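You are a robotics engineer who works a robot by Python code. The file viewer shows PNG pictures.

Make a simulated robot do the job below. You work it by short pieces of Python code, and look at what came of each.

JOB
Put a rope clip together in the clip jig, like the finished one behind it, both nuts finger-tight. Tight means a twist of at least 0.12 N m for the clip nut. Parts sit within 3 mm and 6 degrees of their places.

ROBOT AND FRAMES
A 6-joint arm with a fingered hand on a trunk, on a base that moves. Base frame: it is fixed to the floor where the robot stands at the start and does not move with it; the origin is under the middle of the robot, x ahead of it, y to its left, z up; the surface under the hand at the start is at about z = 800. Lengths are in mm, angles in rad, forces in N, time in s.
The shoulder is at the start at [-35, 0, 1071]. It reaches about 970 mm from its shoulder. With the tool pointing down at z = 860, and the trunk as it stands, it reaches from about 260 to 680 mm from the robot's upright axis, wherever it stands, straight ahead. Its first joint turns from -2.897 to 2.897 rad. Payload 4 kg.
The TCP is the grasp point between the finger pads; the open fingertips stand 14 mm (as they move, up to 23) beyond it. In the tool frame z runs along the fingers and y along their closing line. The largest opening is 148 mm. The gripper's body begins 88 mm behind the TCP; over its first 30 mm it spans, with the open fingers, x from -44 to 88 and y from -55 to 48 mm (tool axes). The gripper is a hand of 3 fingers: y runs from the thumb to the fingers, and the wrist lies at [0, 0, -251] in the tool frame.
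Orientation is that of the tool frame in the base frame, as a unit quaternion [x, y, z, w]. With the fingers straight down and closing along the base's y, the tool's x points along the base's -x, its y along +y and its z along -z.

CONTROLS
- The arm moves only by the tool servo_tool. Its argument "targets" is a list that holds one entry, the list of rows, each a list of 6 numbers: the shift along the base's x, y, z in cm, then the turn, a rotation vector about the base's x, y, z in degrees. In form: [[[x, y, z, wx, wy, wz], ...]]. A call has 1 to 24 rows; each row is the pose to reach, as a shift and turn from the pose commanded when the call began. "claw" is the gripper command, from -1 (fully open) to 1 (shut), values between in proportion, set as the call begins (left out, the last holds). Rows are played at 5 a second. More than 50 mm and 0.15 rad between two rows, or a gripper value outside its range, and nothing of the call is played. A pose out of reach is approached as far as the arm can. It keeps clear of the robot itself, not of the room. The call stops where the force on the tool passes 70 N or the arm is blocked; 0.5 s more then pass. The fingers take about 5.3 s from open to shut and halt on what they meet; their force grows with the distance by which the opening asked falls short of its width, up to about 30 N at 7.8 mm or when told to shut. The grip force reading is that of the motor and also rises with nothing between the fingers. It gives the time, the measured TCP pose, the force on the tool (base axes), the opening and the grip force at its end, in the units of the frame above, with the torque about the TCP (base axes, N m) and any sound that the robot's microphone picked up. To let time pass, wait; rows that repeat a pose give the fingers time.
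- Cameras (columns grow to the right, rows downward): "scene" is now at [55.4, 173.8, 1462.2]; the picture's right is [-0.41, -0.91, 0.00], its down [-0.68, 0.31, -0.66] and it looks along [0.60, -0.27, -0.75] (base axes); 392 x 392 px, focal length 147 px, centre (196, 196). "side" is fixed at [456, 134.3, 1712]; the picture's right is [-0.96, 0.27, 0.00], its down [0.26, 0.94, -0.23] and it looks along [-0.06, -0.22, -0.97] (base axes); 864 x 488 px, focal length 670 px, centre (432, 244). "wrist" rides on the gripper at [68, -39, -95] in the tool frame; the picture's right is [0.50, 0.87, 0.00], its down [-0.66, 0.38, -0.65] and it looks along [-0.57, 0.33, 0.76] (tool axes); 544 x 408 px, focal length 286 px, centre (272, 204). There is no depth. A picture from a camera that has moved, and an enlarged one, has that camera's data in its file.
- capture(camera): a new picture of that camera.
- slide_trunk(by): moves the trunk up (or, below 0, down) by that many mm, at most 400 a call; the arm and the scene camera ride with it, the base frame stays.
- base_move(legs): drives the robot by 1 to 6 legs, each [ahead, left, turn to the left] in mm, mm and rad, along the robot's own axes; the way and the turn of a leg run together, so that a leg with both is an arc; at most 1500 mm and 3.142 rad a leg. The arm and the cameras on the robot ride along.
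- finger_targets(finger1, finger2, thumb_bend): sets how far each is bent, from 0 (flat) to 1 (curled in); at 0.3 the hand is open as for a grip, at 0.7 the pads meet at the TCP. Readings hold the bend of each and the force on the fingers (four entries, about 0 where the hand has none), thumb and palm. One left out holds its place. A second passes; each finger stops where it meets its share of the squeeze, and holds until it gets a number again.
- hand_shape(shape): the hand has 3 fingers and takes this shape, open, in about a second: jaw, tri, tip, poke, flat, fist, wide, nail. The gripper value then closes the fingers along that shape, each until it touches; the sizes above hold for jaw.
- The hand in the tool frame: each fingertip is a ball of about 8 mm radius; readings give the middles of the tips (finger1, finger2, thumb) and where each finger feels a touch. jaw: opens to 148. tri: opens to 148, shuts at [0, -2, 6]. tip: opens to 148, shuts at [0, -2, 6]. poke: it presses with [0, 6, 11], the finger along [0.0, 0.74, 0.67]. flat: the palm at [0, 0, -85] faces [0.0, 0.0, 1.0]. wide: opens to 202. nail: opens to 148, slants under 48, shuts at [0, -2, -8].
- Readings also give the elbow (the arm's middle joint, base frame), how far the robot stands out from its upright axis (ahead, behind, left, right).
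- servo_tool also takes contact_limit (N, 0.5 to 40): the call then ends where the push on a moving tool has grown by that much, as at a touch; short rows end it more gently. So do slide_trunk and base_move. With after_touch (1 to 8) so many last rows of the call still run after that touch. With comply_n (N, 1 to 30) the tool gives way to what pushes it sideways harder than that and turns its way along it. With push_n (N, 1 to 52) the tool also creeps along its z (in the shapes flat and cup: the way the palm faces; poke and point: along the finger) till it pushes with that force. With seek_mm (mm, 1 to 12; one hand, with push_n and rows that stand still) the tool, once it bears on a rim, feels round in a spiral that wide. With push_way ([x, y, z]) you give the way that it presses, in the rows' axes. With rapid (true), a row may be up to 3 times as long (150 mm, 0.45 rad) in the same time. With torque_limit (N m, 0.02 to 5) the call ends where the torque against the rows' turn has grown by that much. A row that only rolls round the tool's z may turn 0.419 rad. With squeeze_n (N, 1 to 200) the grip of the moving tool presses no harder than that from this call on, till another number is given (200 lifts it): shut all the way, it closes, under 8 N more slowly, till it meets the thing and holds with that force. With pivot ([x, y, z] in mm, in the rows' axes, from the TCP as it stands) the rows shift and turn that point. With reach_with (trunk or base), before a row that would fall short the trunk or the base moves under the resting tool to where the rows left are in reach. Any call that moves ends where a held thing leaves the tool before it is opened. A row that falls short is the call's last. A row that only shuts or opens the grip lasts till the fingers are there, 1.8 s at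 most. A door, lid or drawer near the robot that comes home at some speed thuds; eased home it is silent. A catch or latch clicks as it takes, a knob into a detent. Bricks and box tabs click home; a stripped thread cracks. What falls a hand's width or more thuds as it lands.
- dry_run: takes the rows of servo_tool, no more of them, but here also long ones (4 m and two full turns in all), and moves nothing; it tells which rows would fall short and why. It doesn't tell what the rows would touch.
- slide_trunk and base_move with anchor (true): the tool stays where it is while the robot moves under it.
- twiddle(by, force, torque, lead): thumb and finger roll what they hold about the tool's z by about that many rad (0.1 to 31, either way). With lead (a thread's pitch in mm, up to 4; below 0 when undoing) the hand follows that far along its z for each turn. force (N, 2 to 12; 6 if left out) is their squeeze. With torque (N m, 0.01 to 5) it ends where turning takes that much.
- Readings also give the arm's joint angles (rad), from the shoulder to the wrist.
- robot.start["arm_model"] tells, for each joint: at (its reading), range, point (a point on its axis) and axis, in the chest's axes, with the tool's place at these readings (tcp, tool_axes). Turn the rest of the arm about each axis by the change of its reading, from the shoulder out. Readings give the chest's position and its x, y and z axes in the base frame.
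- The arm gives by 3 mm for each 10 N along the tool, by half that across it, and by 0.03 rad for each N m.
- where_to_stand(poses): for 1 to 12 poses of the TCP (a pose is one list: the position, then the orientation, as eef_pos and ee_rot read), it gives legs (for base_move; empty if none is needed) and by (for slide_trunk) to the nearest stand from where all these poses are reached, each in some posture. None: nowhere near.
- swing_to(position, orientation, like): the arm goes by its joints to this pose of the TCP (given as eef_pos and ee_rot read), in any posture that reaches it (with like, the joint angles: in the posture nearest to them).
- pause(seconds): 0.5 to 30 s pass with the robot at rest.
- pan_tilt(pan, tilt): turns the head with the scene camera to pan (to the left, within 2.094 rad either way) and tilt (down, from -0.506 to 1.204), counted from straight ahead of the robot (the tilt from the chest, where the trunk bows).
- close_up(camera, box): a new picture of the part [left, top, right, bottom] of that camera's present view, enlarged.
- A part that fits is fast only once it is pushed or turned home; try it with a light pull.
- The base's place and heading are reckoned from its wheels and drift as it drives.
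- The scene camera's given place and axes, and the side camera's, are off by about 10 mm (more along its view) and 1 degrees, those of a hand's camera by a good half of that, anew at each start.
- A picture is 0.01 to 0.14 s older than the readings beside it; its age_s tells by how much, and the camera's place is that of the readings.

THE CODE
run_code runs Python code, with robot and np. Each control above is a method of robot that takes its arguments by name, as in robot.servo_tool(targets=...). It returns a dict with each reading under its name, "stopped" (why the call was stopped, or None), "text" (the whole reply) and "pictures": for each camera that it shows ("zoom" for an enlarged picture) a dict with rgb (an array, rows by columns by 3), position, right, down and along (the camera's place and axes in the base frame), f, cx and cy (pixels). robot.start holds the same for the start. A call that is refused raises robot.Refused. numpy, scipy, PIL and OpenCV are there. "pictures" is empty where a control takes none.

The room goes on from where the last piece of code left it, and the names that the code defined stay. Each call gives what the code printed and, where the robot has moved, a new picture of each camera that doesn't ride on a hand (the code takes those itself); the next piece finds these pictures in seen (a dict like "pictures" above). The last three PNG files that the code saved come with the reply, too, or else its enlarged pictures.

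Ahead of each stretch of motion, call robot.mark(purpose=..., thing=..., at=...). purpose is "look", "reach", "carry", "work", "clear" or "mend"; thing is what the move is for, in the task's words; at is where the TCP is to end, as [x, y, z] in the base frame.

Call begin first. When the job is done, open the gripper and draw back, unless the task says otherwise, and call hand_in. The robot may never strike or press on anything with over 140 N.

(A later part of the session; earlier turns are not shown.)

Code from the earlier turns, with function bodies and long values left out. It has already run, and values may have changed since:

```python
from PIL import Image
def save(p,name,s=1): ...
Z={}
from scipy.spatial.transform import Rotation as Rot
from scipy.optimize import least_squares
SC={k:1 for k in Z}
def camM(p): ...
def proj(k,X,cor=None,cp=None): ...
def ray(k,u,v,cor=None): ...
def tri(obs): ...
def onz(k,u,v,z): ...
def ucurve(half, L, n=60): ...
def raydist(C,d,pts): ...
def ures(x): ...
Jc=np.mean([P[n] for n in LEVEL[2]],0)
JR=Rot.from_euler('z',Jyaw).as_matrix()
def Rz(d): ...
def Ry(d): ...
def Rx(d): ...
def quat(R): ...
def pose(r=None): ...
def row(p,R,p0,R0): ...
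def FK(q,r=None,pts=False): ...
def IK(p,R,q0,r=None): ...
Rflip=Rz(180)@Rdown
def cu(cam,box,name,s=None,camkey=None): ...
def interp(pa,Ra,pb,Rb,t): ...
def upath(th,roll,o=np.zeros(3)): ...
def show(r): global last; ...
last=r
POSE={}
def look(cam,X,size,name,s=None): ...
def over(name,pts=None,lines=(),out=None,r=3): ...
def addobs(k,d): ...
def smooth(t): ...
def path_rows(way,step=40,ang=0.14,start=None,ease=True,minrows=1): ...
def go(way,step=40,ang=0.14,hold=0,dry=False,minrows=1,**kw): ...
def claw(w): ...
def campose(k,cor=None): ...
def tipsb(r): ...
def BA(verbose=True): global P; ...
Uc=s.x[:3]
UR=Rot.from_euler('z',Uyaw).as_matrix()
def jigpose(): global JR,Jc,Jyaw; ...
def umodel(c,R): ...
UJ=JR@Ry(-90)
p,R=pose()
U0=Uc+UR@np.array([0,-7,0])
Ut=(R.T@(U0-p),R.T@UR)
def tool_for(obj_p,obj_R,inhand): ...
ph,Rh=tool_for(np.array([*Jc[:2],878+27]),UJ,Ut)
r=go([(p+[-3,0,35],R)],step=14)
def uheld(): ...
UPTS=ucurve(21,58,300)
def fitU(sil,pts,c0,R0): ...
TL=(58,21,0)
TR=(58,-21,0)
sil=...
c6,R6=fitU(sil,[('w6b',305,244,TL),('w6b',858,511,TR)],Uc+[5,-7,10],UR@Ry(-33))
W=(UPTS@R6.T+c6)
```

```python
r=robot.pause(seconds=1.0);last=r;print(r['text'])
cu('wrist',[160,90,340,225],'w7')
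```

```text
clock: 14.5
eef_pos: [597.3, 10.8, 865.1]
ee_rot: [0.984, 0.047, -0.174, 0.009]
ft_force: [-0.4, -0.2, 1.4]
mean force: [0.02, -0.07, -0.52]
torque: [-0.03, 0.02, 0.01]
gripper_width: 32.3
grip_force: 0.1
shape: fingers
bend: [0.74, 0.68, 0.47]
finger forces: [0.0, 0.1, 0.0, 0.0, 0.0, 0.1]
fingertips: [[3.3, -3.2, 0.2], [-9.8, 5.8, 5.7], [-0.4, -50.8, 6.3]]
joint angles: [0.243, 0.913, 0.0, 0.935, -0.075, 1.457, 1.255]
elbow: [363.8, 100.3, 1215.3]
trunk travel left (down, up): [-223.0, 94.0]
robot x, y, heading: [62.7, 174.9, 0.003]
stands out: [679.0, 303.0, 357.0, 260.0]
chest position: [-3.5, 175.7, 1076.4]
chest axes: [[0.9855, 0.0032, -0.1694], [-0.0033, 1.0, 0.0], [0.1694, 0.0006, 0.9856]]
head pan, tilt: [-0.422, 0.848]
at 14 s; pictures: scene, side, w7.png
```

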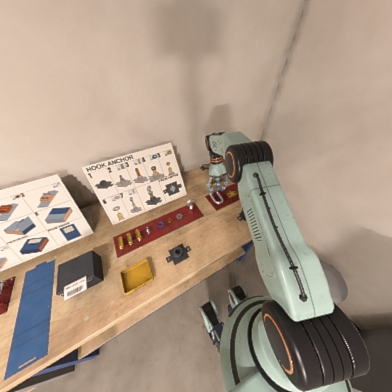

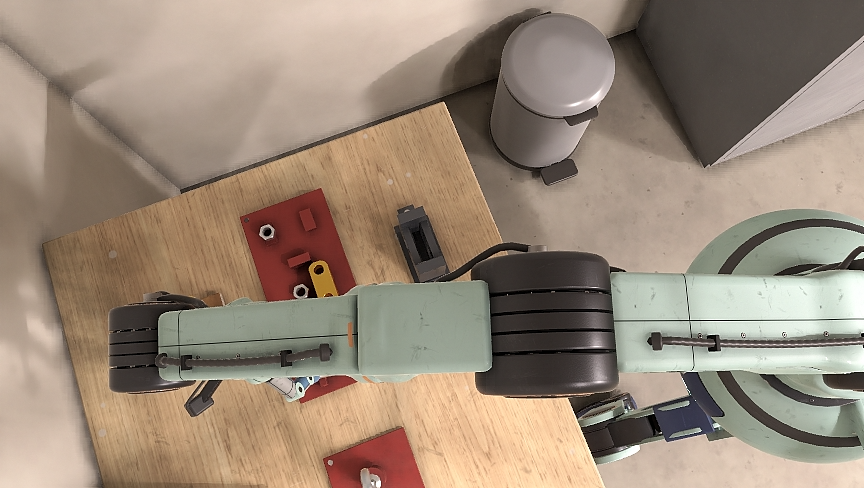

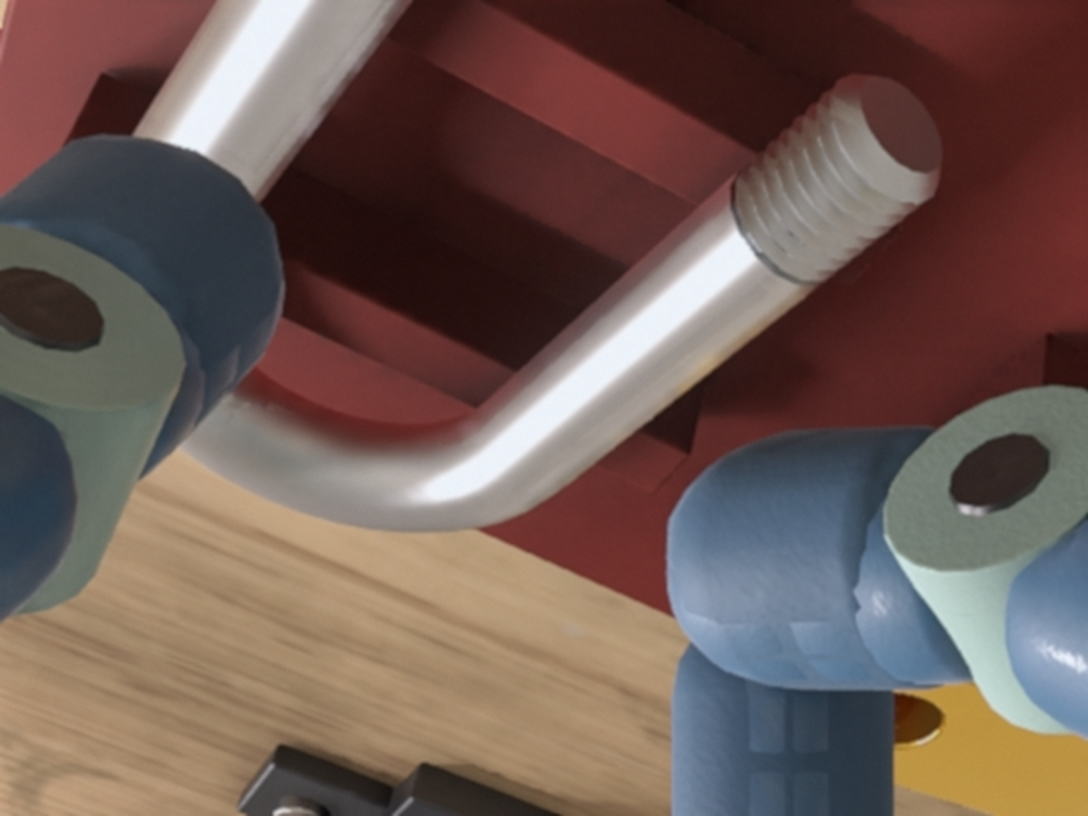

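```python
look('scene',[585,35,840],150,'c8')
cu('wrist',[140,20,400,215],'w8')
r=robot.capture(camera='wrist');print(r['text'])
```

```text
taken
at 14 s; pictures: c8.png, w8.png
```

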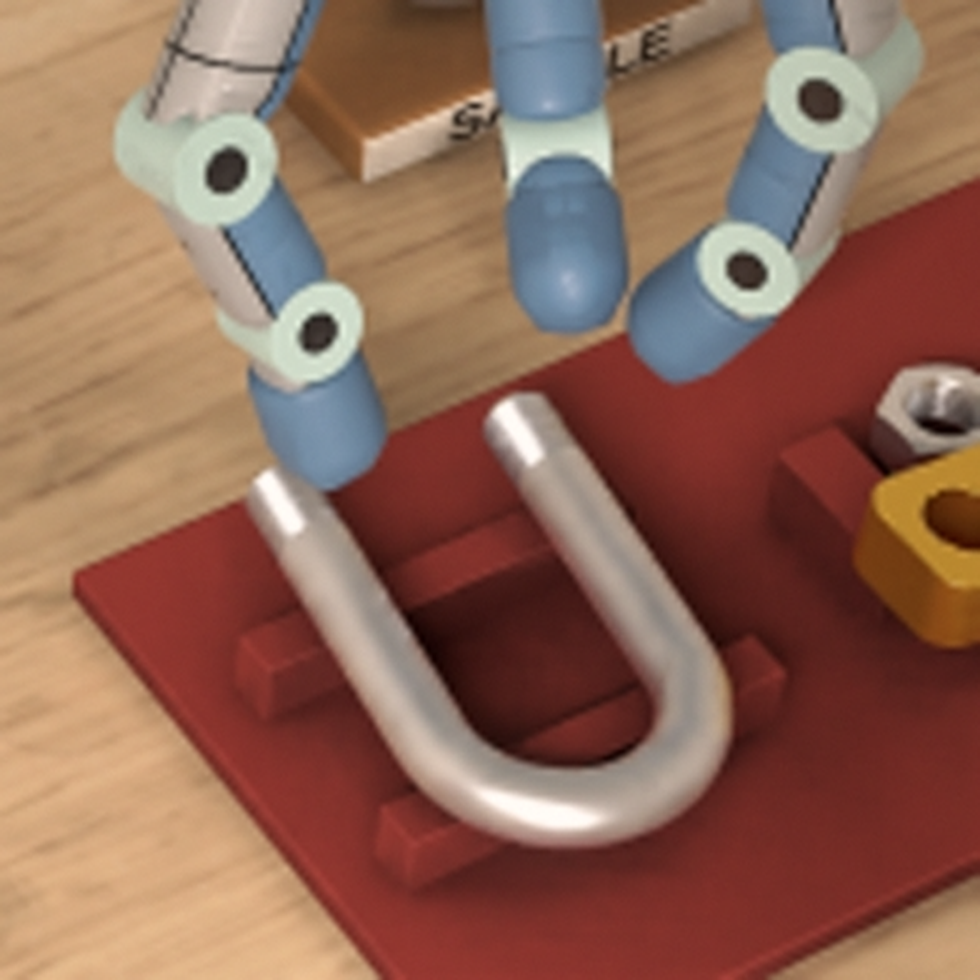

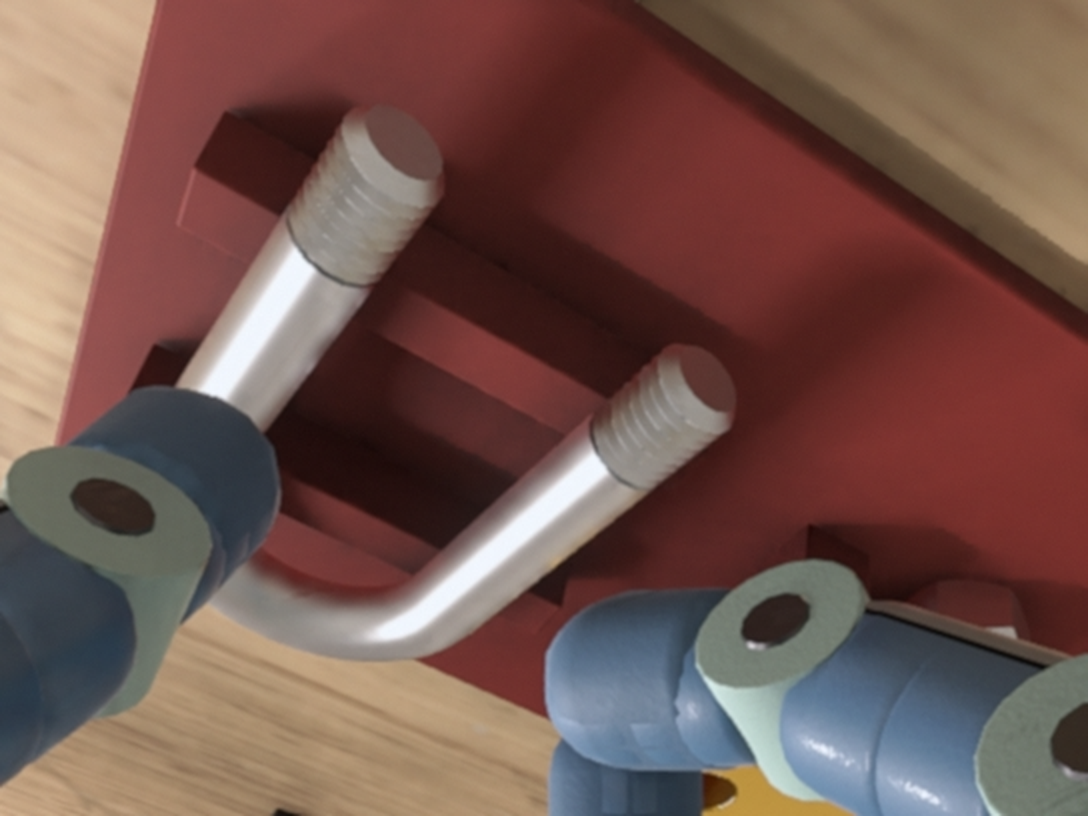

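```python
Uc0,UR0=Uc.copy(),UR.copy()
for n,uv in dict(rFL40=(195,166),rFL31=(177,226)).items(): print(n,proj('w8',P[n])-uv)
a=onz('w8',402,143,823.8);b=onz('w8',707,380,823.8);print(a,b,np.linalg.norm(a-b))
sil={'w8':[(285,218),(230,300),(177,383),(372,288),(320,358),(268,428),(212,608),(290,647),(370,660),(440,653),(520,595),(645,495),(590,417),(500,495),(410,577),(360,587),(300,573)]}
rays=[ray(k,u,v) for k in sil for u,v in sil[k]]
def f(x):
    R=Rz(x[2]);c=np.array([x[0],x[1],823.9]);W=UPTS@R.T+c
    return np.r_[[raydist(C,d,W)-5.9 for C,d in rays],2*(c+R@np.array(TL)-a)[:2],2*(c+R@np.array(TR)-b)[:2]]
s=least_squares(f,[555,35,3]);print(s.x,s.fun.std())
Uc=np.array([s.x[0],s.x[1],823.9]);UR=Rz(s.x[2])
print('rails',[(P[n]-Uc)@UR for n in ['rFL40','rFR40','rFR31','rNR0']])
G=Ry(2)@Rx(-2)@Rflip
g=np.array([42.5,-37.5,-0.7])-G@np.array([0,7.8,6.2])
Rp=UR@G;pp=Uc+UR@g;print(pp)
print('tips',[g+G@np.array(t) for t in [(11.5,10,6.8),(-11,10,6),(0,-52.5,5)]])
Ut=(Rp.T@(Uc+UR@np.array([0,-7,0])-pp),Rp.T@UR)
ph,Rh=tool_for(np.array([*Jc[:2],878+27]),UJ,Ut);print(ph,Rh[:,2])
p,R=pose()
W=[(pp,Rp),(pp+[0,0,20],Rp)]+[interp(pp+[0,0,70],Rp,ph+[0,0,10],Rh,t) for t in np.linspace(0.1,1,10)]+[(ph-[0,0,55],Rh)]
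print(robot.dry_run(targets=[[row(a_,b_,p,R) for a_,b_ in W]])['text'])
q=np.array(last['joint angles'])
for w in W: q,e=IK(*w,q);print(q,round(e,3))
```

```text
rFL40 [ 0.1  -0.18]
rFL31 [ 0.17 -1.46]
[613.79  56.29 823.8 ] [611.63  14.48 823.8 ] 41.86462841496552
[554.78  38.11  -2.76] 0.22095559462966524
rails [array([35.2 , 36.62, -6.74]), array([ 45.11, -32.18,  -6.76]), array([ 36.72, -33.45,  -6.76]), array([  5.65, -37.88,  -6.76])]
[596.02   6.6  829.12]
tips [array([ 53.97, -39.72,  -1.62]), array([ 31.52, -39.69,  -0.04]), array([42.47, 22.81, -1.6 ])]
[415.3  -92.22 947.71] [ 1.    0.06 -0.03]
every row is in reach
fingertips at the last pose, as now bent (base frame): [[417.0, -90.0, 896.0], [423.0, -99.0, 882.0], [420.0, -43.0, 892.0]]
[0.28 0.73 0.   1.39 0.01 0.88 1.34] 0.0
[0.28 0.7  0.   1.39 0.01 0.92 1.34] 0.0
[0.33 0.5  0.   1.6  0.1  0.76 1.22] 0.0
[0.39 0.4  0.   1.81 0.29 0.53 0.99] 0.0
[0.47 0.32 0.   1.98 0.73 0.37 0.5 ] 0.0
[ 0.55  0.28  0.    2.13  1.44  0.36 -0.27] 0.0
[ 0.64  0.27  0.    2.25  1.9   0.53 -0.8 ] 0.0
[ 0.74  0.3   0.    2.34  2.08  0.76 -1.07] 0.0
[ 0.84  0.37  0.    2.4   2.13  1.01 -1.23] 0.0
[ 0.93  0.46  0.    2.43  2.12  1.25 -1.35] 0.0
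[ 1.01  0.57  0.    2.43  2.08  1.48 -1.45] 0.0
[ 1.07  0.69  0.    2.4   2.01  1.69 -1.54] 0.0
[ 1.04  0.9   0.    2.32  2.03  1.74 -1.65] 0.0
at 14 s; pictures: scene, side
```

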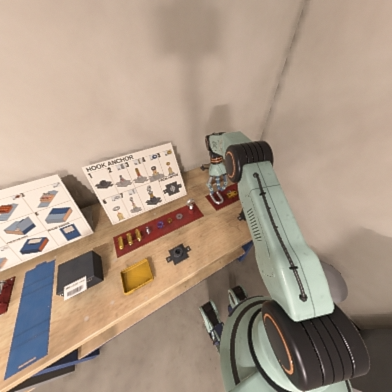

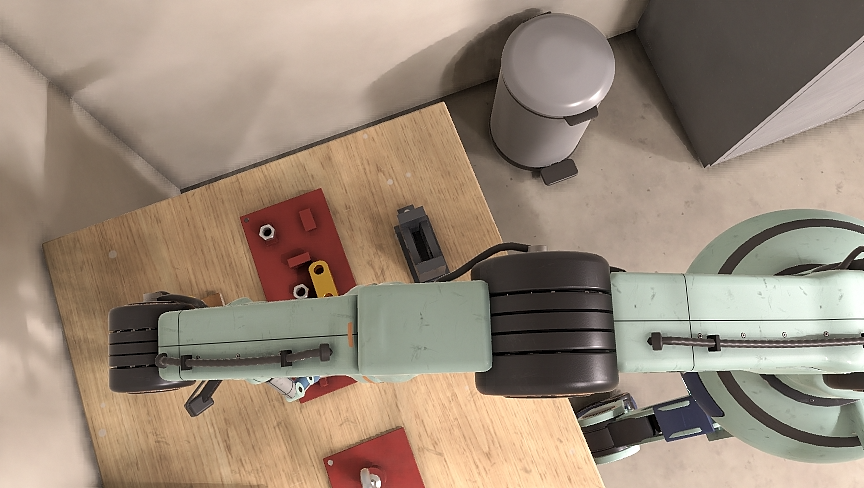

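```python
G=Ry(2)@Rx(-0.5)@Rflip
g=np.array([42.2,-36.5,-1.0])-G@np.array([0,8.6,6.2])
Rp=UR@G;pp=Uc+UR@g
robot.mark(purpose='mend',thing='U-bolt',at=pp.tolist())
r=show(robot.finger_targets(finger1=0.65,finger2=0.65,thumb_bend=0.365))
r=go([(pp+UR@np.array([0,-1.5,18]),Rp),(pp,Rp)],step=7,ang=0.12,contact_limit=6,hold=1)
print('fingertips in U',(tipsb(last)-Uc)@UR, 'err',pose()[0]-pp)
cu('wrist',[80,40,400,280],'w9');POSE['w9']=last;over('w9',dict(zip('12t',tipsb(last))),[umodel(Uc,UR)])
look('scene',[590,40,830],150,'c9');over('c9',dict(zip('12t',tipsb(last))),[umodel(Uc,UR)])
```

```text
{'stopped': None, 'clock': 15.3, 'eef_pos': [597.2, 10.8, 865.1], 'ee_rot': [0.984, 0.047, -0.174, 0.009], 'ft_force': [0.0, 0.1, -0.2], 'torque': [0.04, 0.0, -0.01], 'gripper_width': 67.1, 'grip_force': 0.0, 'bend': [0.65, 0.65, 0.42], 'finger forces': [0.0, 0.0, 0.1, 0.1, 0.0, 0.0], 'fingertips': [[15.5, 8.9, 5.5], [-14.7, 7.6, 5.3], [-0.4, -71.7, 7.7]], 'joint angles': [0.243, 0.913, 0.0, 0.935, -0.075, 1.457, 1.255]}
{'stopped': None, 'clock': 17.5, 'eef_pos': [597.8, 9.4, 827.8], 'ee_rot': [1.0, -0.024, -0.016, 0.004], 'ft_force': [-0.1, 0.1, -0.5], 'torque': [0.05, -0.02, 0.03], 'gripper_width': 67.2, 'grip_force': 0.1, 'bend': [0.65, 0.65, 0.42], 'finger forces': [0.0, 0.0, 0.1, 0.0, 0.0, 0.0], 'fingertips': [[15.5, 8.9, 5.5], [-14.7, 7.6, 5.3], [-0.4, -71.7, 7.7]], 'joint angles': [0.286, 0.733, 0.0, 1.384, 0.042, 0.892, 1.311]}
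fingertips in U [[ 59.67 -35.55  -2.01]
 [ 29.49 -34.25  -0.86]
 [ 43.68  45.02  -4.41]] err [ 1.99  1.14 -1.22]
at 18 s; pictures: scene, side, w9.png, c9.png
```

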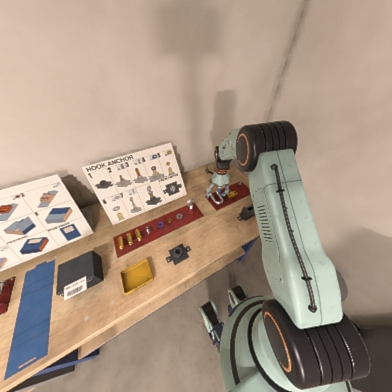

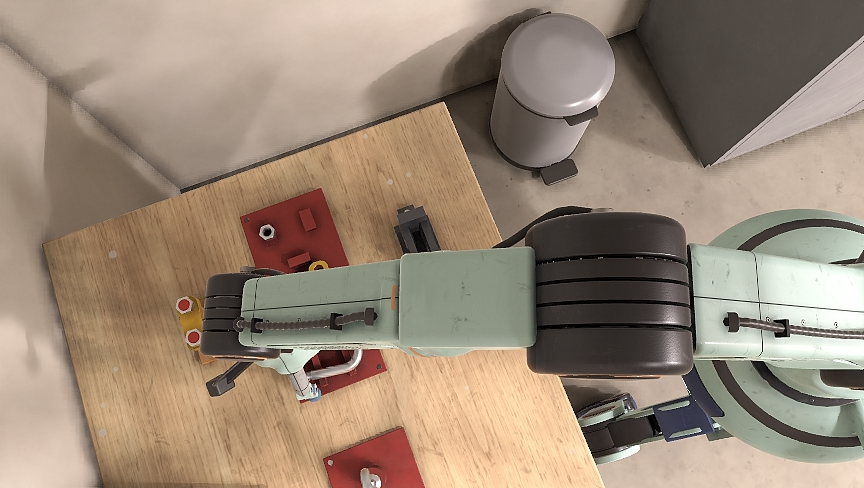

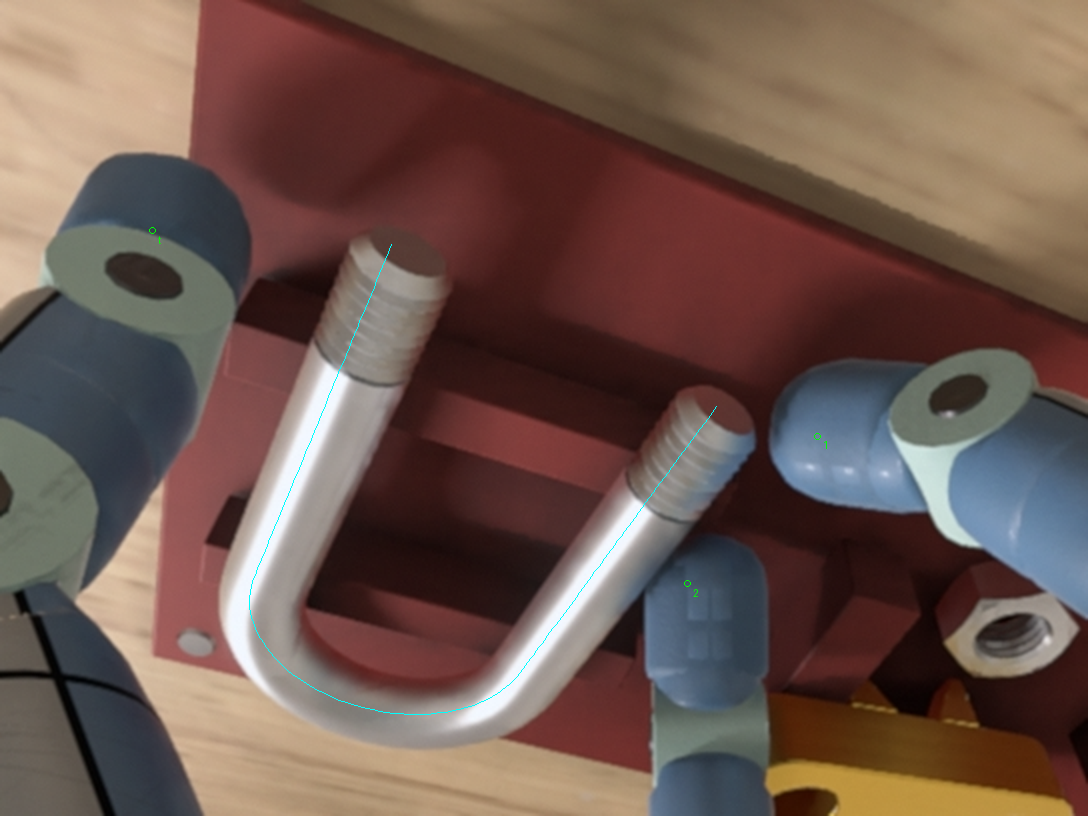

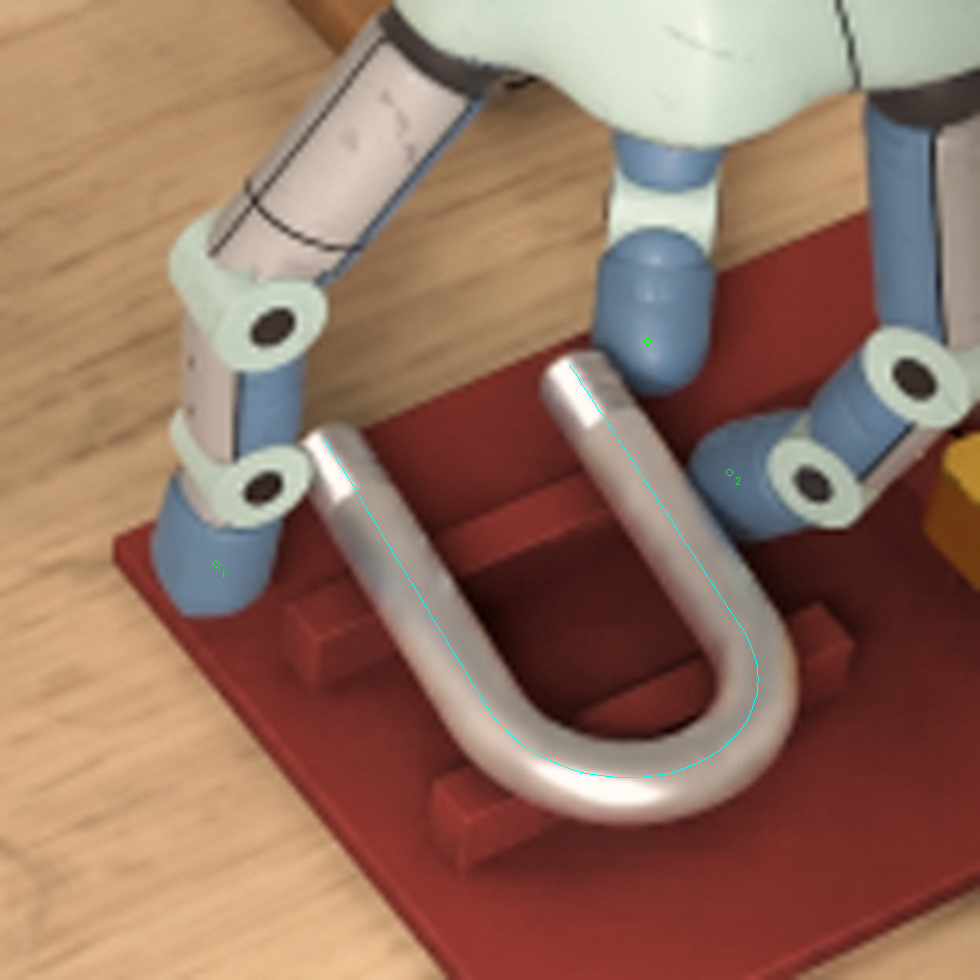

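```python
def rel(d,w=(0,0,0),n=1,hold=0,**kw):
    rows=[list(np.array(d,float)/10*(i+1)/n)+list(np.array(w,float)*(i+1)/n) for i in range(n)];rows+=[rows[-1]]*hold
    return show(robot.servo_tool(targets=[rows],**kw))
r=rel([-3.2,-0.3,0.8])
print('fingertips in U',(tipsb(last)-Uc)@UR)
r=show(robot.finger_targets(finger1=0.673,finger2=0.671,thumb_bend=0.485));print(r.get('touch'),r.get('mean force'))
print('fingertips in U',(tipsb(last)-Uc)@UR)
cu('wrist',[80,40,400,280],'w10');POSE['w10']=last;over('w10',dict(zip('12t',tipsb(last))),[umodel(Uc,UR)])
look('scene',[590,40,830],150,'c10');over('c10',dict(zip('12t',tipsb(last))),[umodel(Uc,UR)])
```

```text
{'stopped': None, 'clock': 18.1, 'eef_pos': [595.5, 7.9, 830.3], 'ee_rot': [1.0, -0.024, -0.016, 0.003], 'ft_force': [-1.1, 0.0, 0.1], 'torque': [-0.02, 0.02, 0.0], 'gripper_width': 67.2, 'grip_force': 0.1, 'bend': [0.65, 0.65, 0.42], 'finger forces': [0.1, 0.1, 0.0, 0.0, 0.0, 0.0], 'fingertips': [[15.5, 8.9, 5.5], [-14.7, 7.6, 5.3], [-0.4, -71.7, 7.7]], 'joint angles': [0.288, 0.724, 0.0, 1.398, 0.044, 0.885, 1.307]}
fingertips in U [[ 57.45 -37.15   0.47]
 [ 27.27 -35.85   1.62]
 [ 41.46  43.43  -1.77]]
{'stopped': None, 'clock': 19.3, 'eef_pos': [595.9, 7.8, 830.6], 'ee_rot': [1.0, -0.024, -0.016, 0.004], 'ft_force': [-0.3, 0.6, 0.2], 'torque': [-0.03, 0.03, -0.04], 'gripper_width': 49.0, 'grip_force': 26.1, 'bend': [0.65, 0.65, 0.46], 'finger forces': [13.0, 12.9, 0.0, 0.1, 26.2, 0.0], 'fingertips': [[12.9, 12.5, 7.1], [-12.2, 11.3, 7.3], [-0.5, -51.6, 5.5]], 'joint angles': [0.288, 0.724, 0.0, 1.398, 0.042, 0.887, 1.311]}
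[[13.0, 5.1, 5.4], [-11.6, 5.9, 7.5], [0.0, -47.2, 3.4]] [0.43, 0.54, 0.34]
fingertips in U [[ 55.2  -40.86  -0.7 ]
 [ 30.11 -39.66  -0.11]
 [ 41.84  23.25   0.77]]
at 19 s; pictures: scene, side, w10.png, c10.png
```

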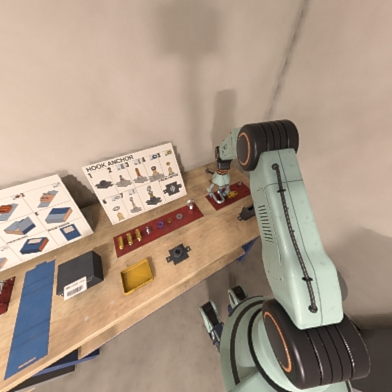

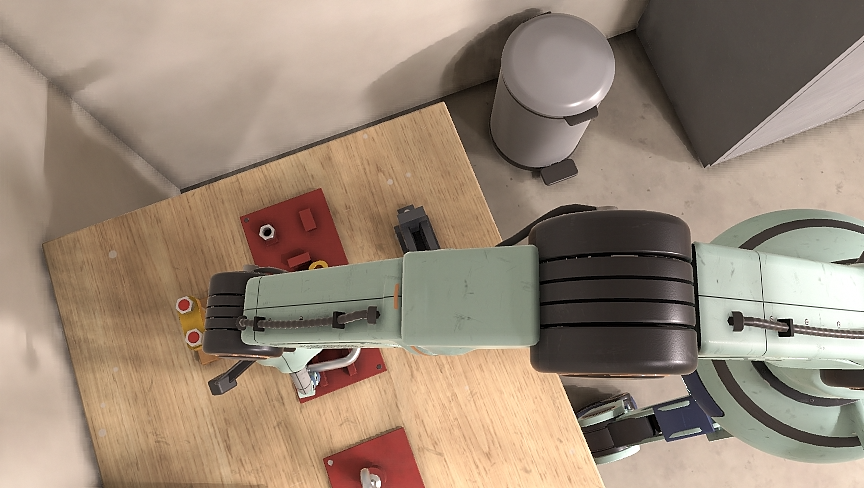

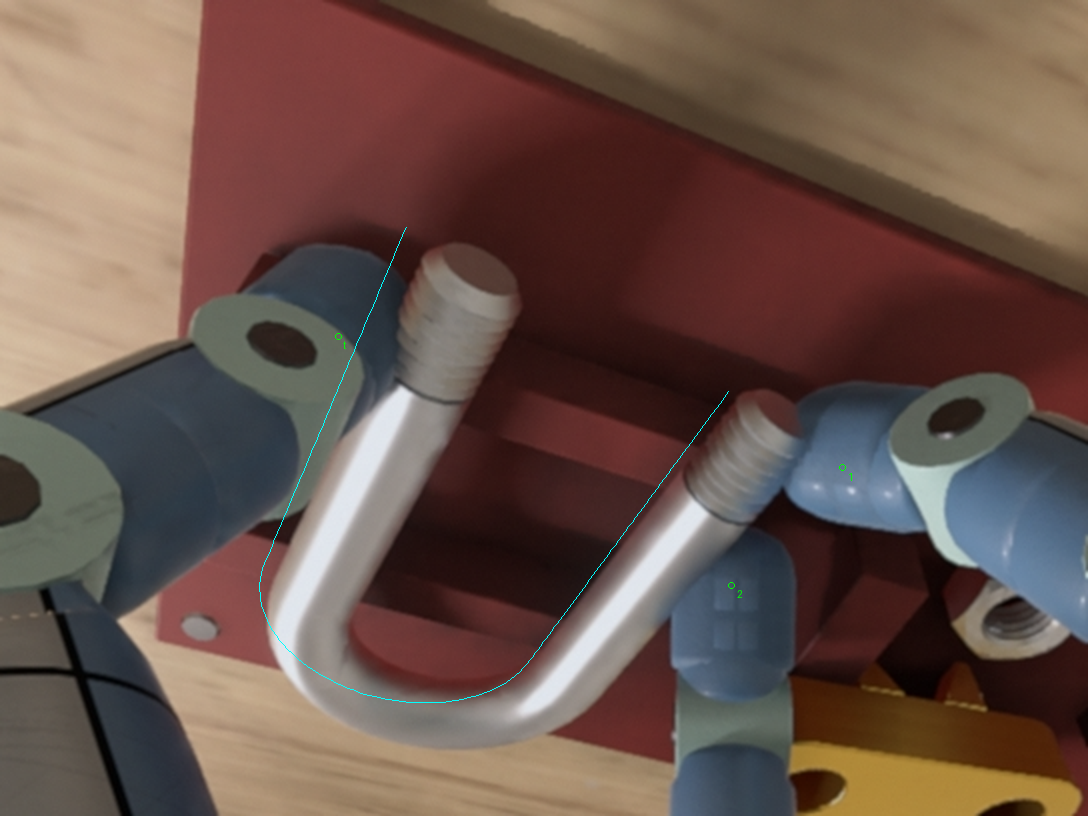

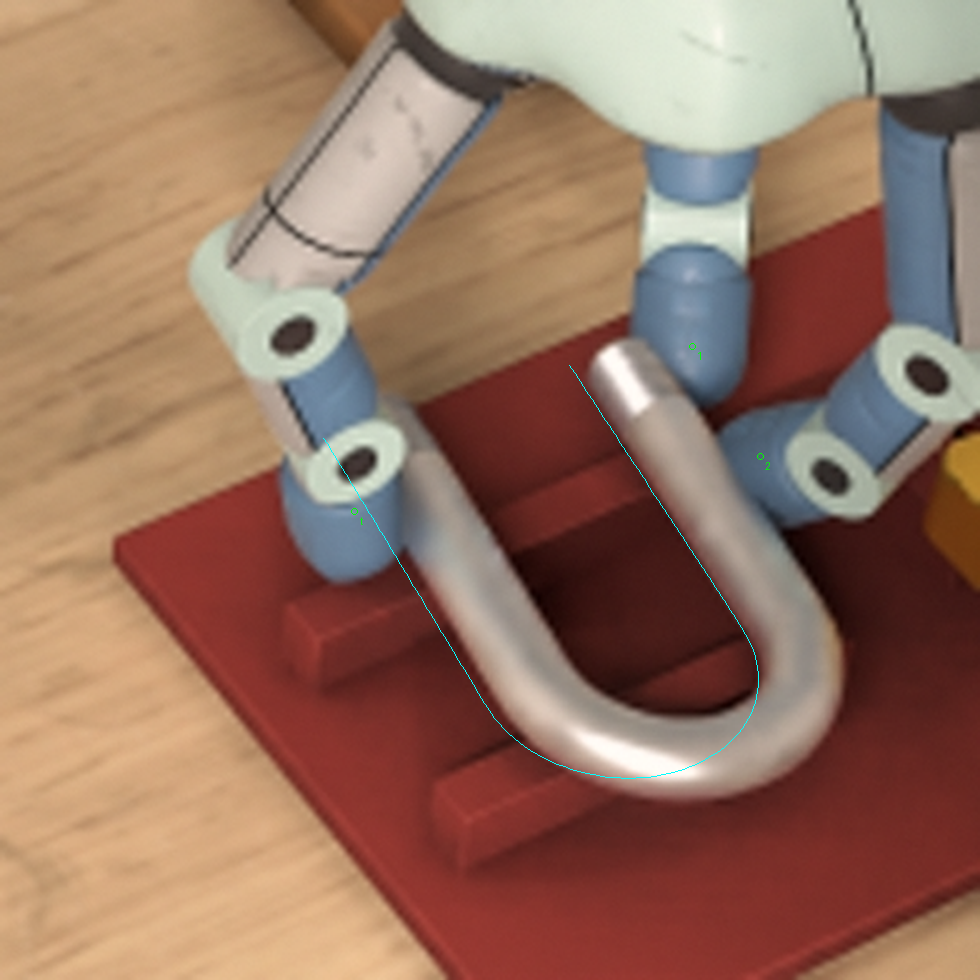

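```python
robot.mark(purpose='carry',thing='U-bolt',at=[414,-92,900])
r=rel([0,0,10],n=2,hold=2);print(r.get('touch'),r.get('mean force'))
cu('wrist',[80,40,400,280],'w11');POSE['w11']=last
a=Z['w10']['rgb'].astype(float);b=Z['w11']['rgb'].astype(float)
Image.fromarray(np.uint8((a+b)/2)).resize((1088,816),Image.LANCZOS).save('blend.png')
look('scene',[590,40,840],150,'c11')
```

```text
{'stopped': None, 'clock': 20.6, 'eef_pos': [596.2, 9.2, 840.1], 'ee_rot': [1.0, -0.024, -0.016, 0.004], 'ft_force': [0.4, -0.1, -1.2], 'torque': [-0.04, -0.01, -0.02], 'gripper_width': 50.5, 'grip_force': 7.6, 'bend': [0.65, 0.66, 0.45], 'finger forces': [4.5, 3.5, 0.1, 0.0, 8.4, 0.1], 'fingertips': [[12.4, 9.8, 7.4], [-11.5, 8.7, 6.6], [-0.1, -54.5, 6.1]], 'joint angles': [0.29, 0.709, 0.0, 1.395, 0.042, 0.904, 1.309]}
[[12.5, 4.0, 4.7], [-11.7, 2.8, 8.1], [0.1, -49.2, 3.4]] [0.05, -0.4, -1.68]
at 21 s; pictures: scene, side, w11.png, blend.png, c11.png
```

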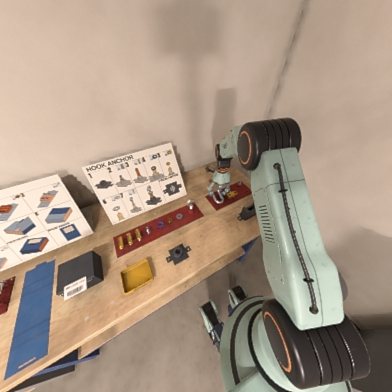

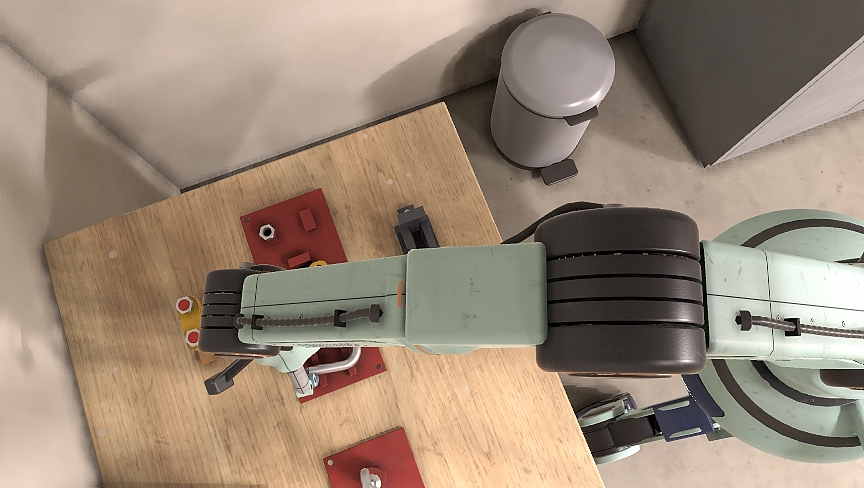

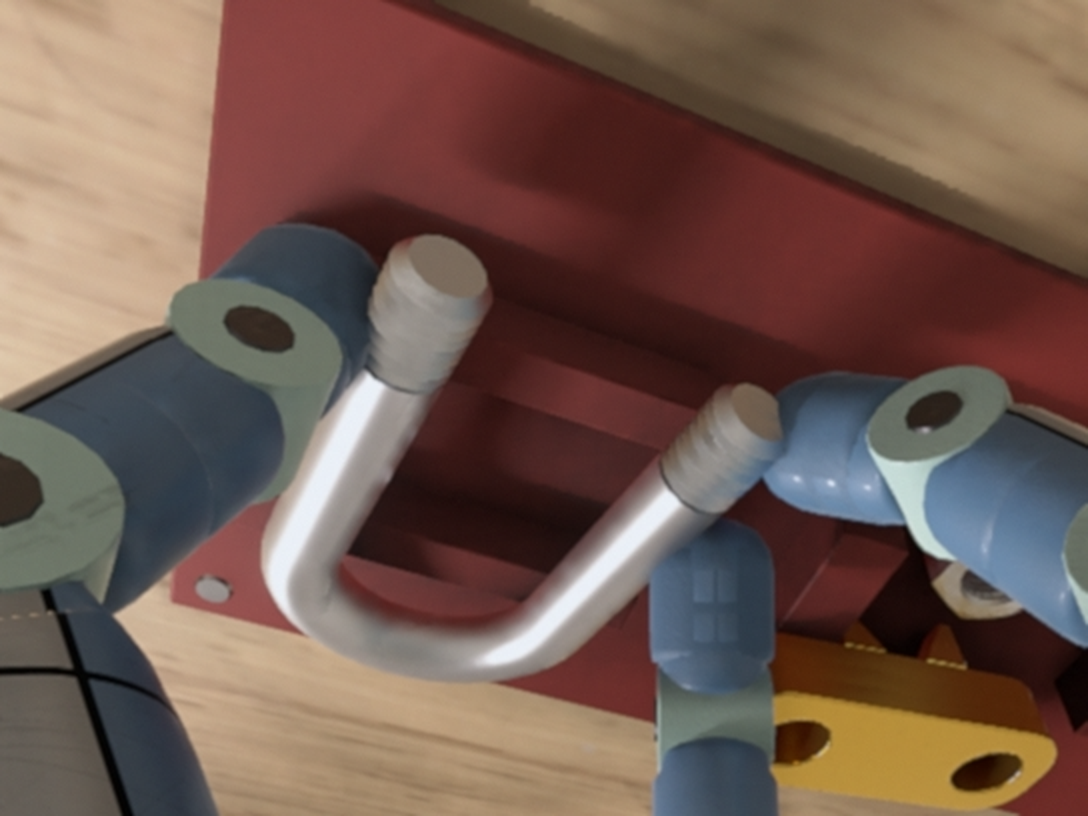

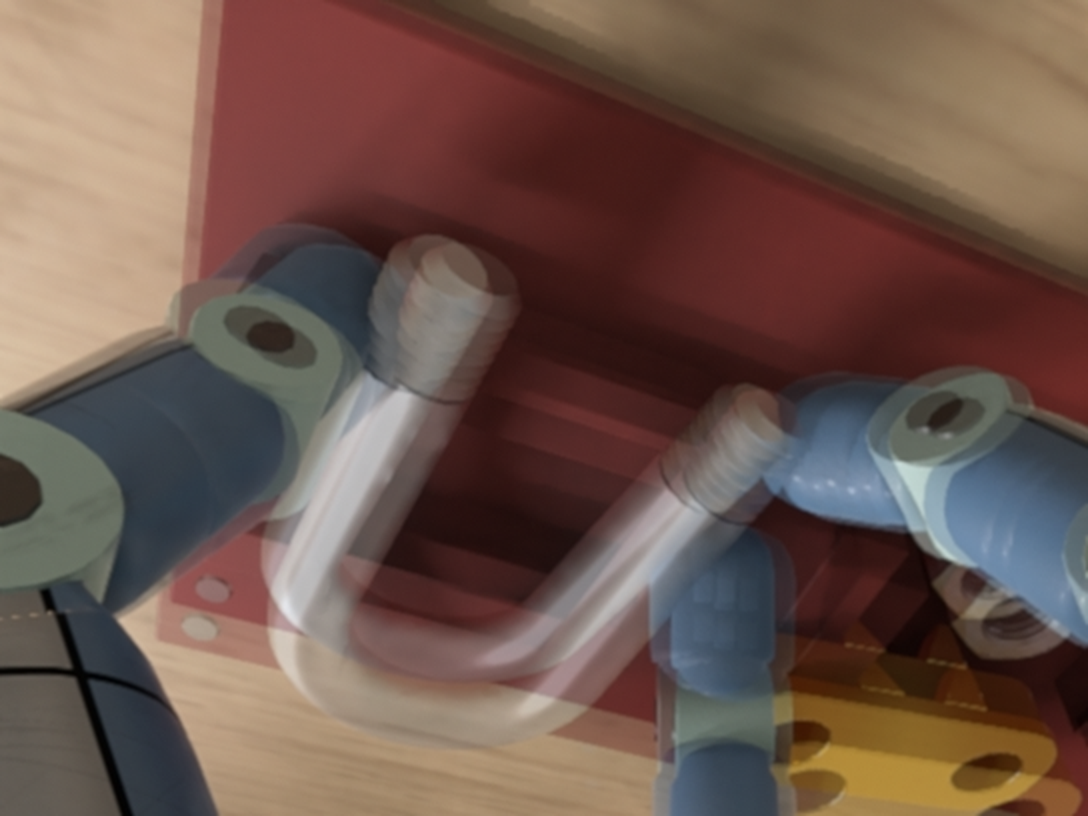

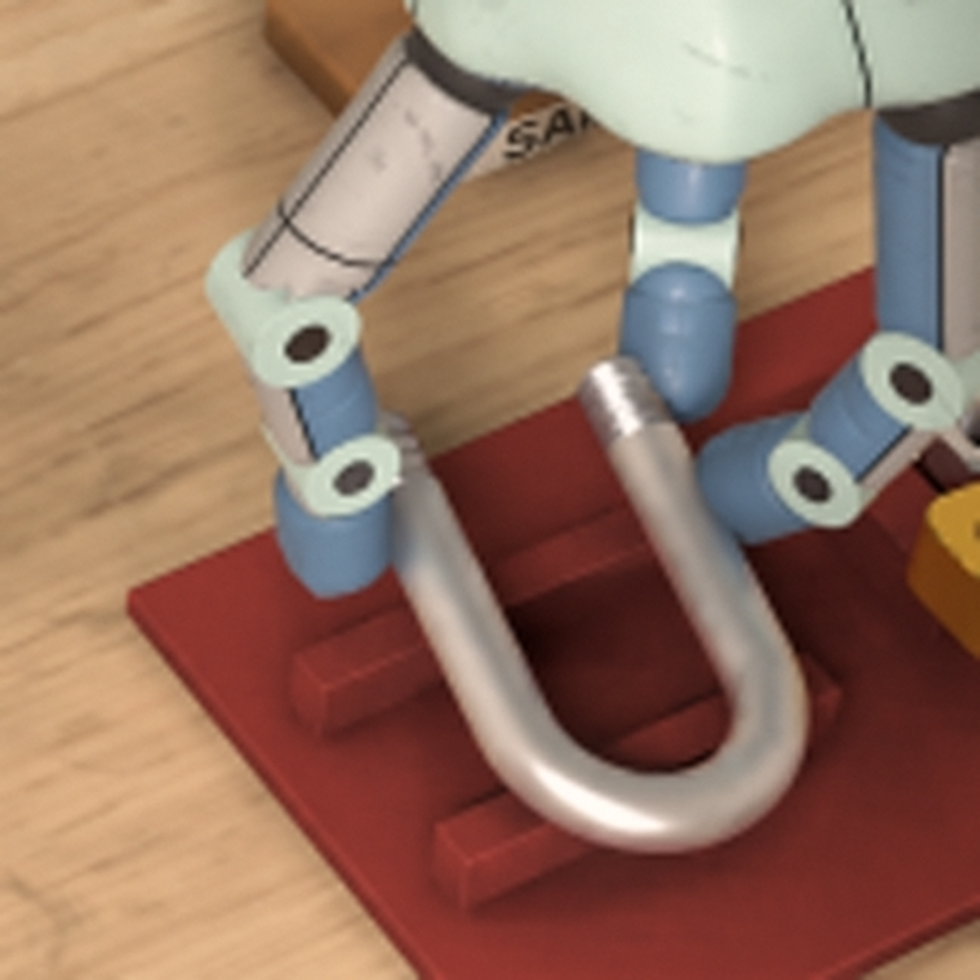

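```python
robot.mark(purpose='mend',thing='U-bolt',at=[596,8,830])
r=rel([0,0,-10],n=2,hold=3,squeeze_n=30);print(r['text'])
cu('wrist',[80,40,400,280],'w12');POSE['w12']=last
print('fingertips in U',(tipsb(last)-Uc)@UR)
```

```text
{'stopped': None, 'clock': 21.7, 'eef_pos': [594.9, 6.9, 833.3], 'ee_rot': [1.0, -0.022, -0.019, 0.004], 'ft_force': [-1.0, -0.7, 4.0], 'torque': [-0.01, 0.15, 0.01], 'gripper_width': 49.1, 'grip_force': 23.8, 'bend': [0.63, 0.67, 0.48], 'finger forces': [11.1, 13.5, 0.0, 0.0, 22.7, 0.0], 'fingertips': [[15.1, 9.6, 9.0], [-9.0, 11.2, 7.1], [0.6, -51.5, 6.4]], 'joint angles': [0.288, 0.726, 0.0, 1.386, 0.038, 0.901, 1.311]}
clock: 21.7
eef_pos: [594.9, 6.9, 833.3]
ee_rot: [1.0, -0.022, -0.019, 0.004]
ft_force: [-1.0, -0.7, 4.0]
mean force: [-0.29, -0.34, 3.83]
torque: [-0.01, 0.15, 0.01]
gripper_width: 49.1
grip_force: 23.8
shape: fingers
bend: [0.63, 0.67, 0.48]
finger forces: [11.1, 13.5, 0.0, 0.0, 22.7, 0.0]
fingertips: [[15.1, 9.6, 9.0], [-9.0, 11.2, 7.1], [0.6, -51.5, 6.4]]
touch: [[15.6, 4.1, 9.3], [-8.6, 5.6, 7.3], [-0.2, -46.8, 4.9]]
joint angles: [0.288, 0.726, 0.0, 1.386, 0.038, 0.901, 1.311]
elbow: [334.0, 97.2, 1276.4]
joints allow a turn about the tool's z of: [1.571, -4.189]
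trunk travel left (down, up): [-223.0, 94.0]
robot x, y, heading: [62.7, 174.9, 0.003]
stands out: [635.0, 303.0, 357.0, 260.0]
chest position: [-3.8, 175.8, 1076.4]
chest axes: [[0.9856, 0.0032, -0.1691], [-0.0033, 1.0, 0.0], [0.1691, 0.0006, 0.9856]]
head pan, tilt: [-0.422, 0.848]
fingertips in U [[ 56.37 -38.86  -0.08]
 [ 32.36 -40.54   2.74]
 [ 41.71  22.2    2.53]]
at 22 s; pictures: scene, side, w12.png
```

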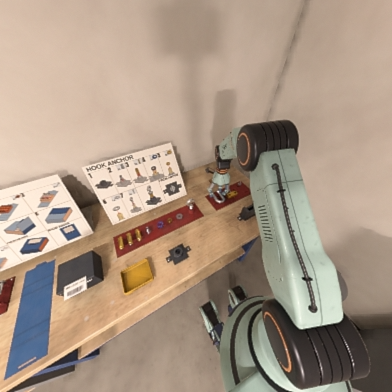

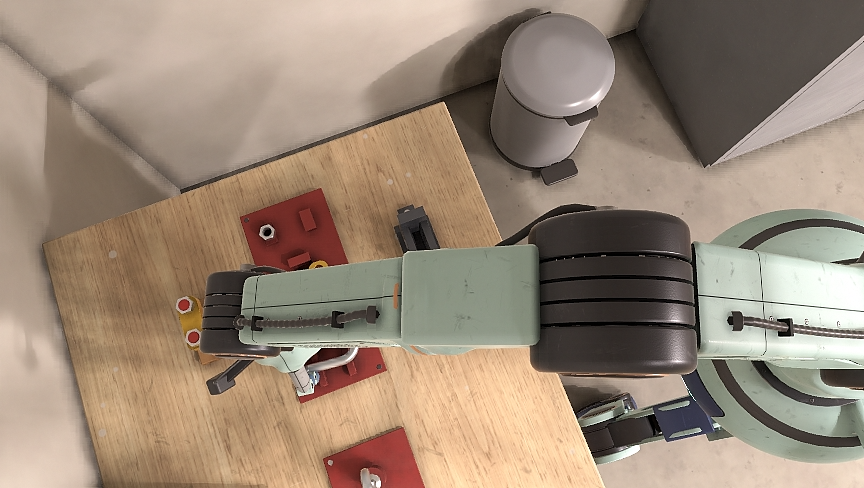

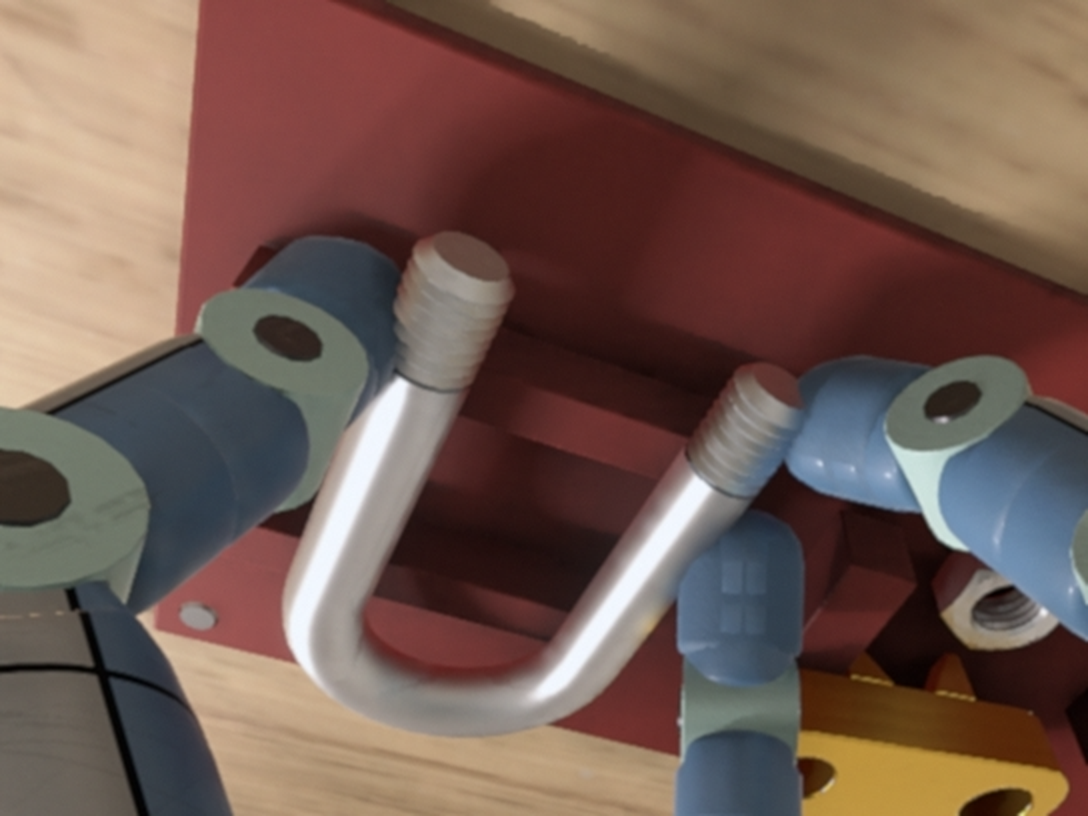

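```python
def brief(r):
    global last
    last=r;print(r['clock'],r['stopped'],r['eef_pos'],'F',r.get('mean force',r['ft_force']),'T',r['torque'],'grip',r['grip_force'],r['finger forces'],r['fingertips'],r.get('touch'))
    return r
for dz in [2,1,1]:
    r=brief(robot.servo_tool(targets=[[[0,0,dz/10,0,0,0]]]))
cu('wrist',[80,40,400,280],'w13');POSE['w13']=last
```

```text
22.2 None [594.9, 6.5, 832.3] F [-0.2, -0.1, 2.6] T [-0.01, 0.13, -0.01] grip 23.0 [11.2, 12.8, 0.1, 0.0, 22.8, 0.0] [[15.1, 9.6, 9.0], [-9.0, 11.2, 7.1], [0.6, -51.5, 6.4]] [[14.8, 4.9, 8.8], [-8.6, 6.2, 8.0], [-0.9, -46.5, 5.5]]
22.8 None [595.7, 6.3, 833.9] F [1.2, 0.0, 1.8] T [-0.05, 0.07, 0.05] grip 23.8 [11.4, 12.7, 0.0, 0.0, 22.9, 0.0] [[16.0, 10.2, 8.8], [-9.0, 11.2, 7.1], [0.6, -51.5, 6.4]] [[14.8, 5.7, 9.2], [-8.6, 5.8, 8.3], [0.3, -47.1, 4.8]]
23.2 None [595.7, 6.3, 834.3] F [0.7, -0.1, 1.5] T [-0.04, 0.1, 0.04] grip 23.1 [11.4, 12.5, 0.1, 0.0, 22.6, 0.0] [[15.1, 10.2, 8.9], [-9.0, 11.2, 7.1], [0.6, -51.5, 6.4]] [[15.1, 4.5, 8.2], [-9.1, 6.3, 8.1], [0.3, -46.7, 5.7]]
at 23 s; pictures: scene, side, w13.png
```

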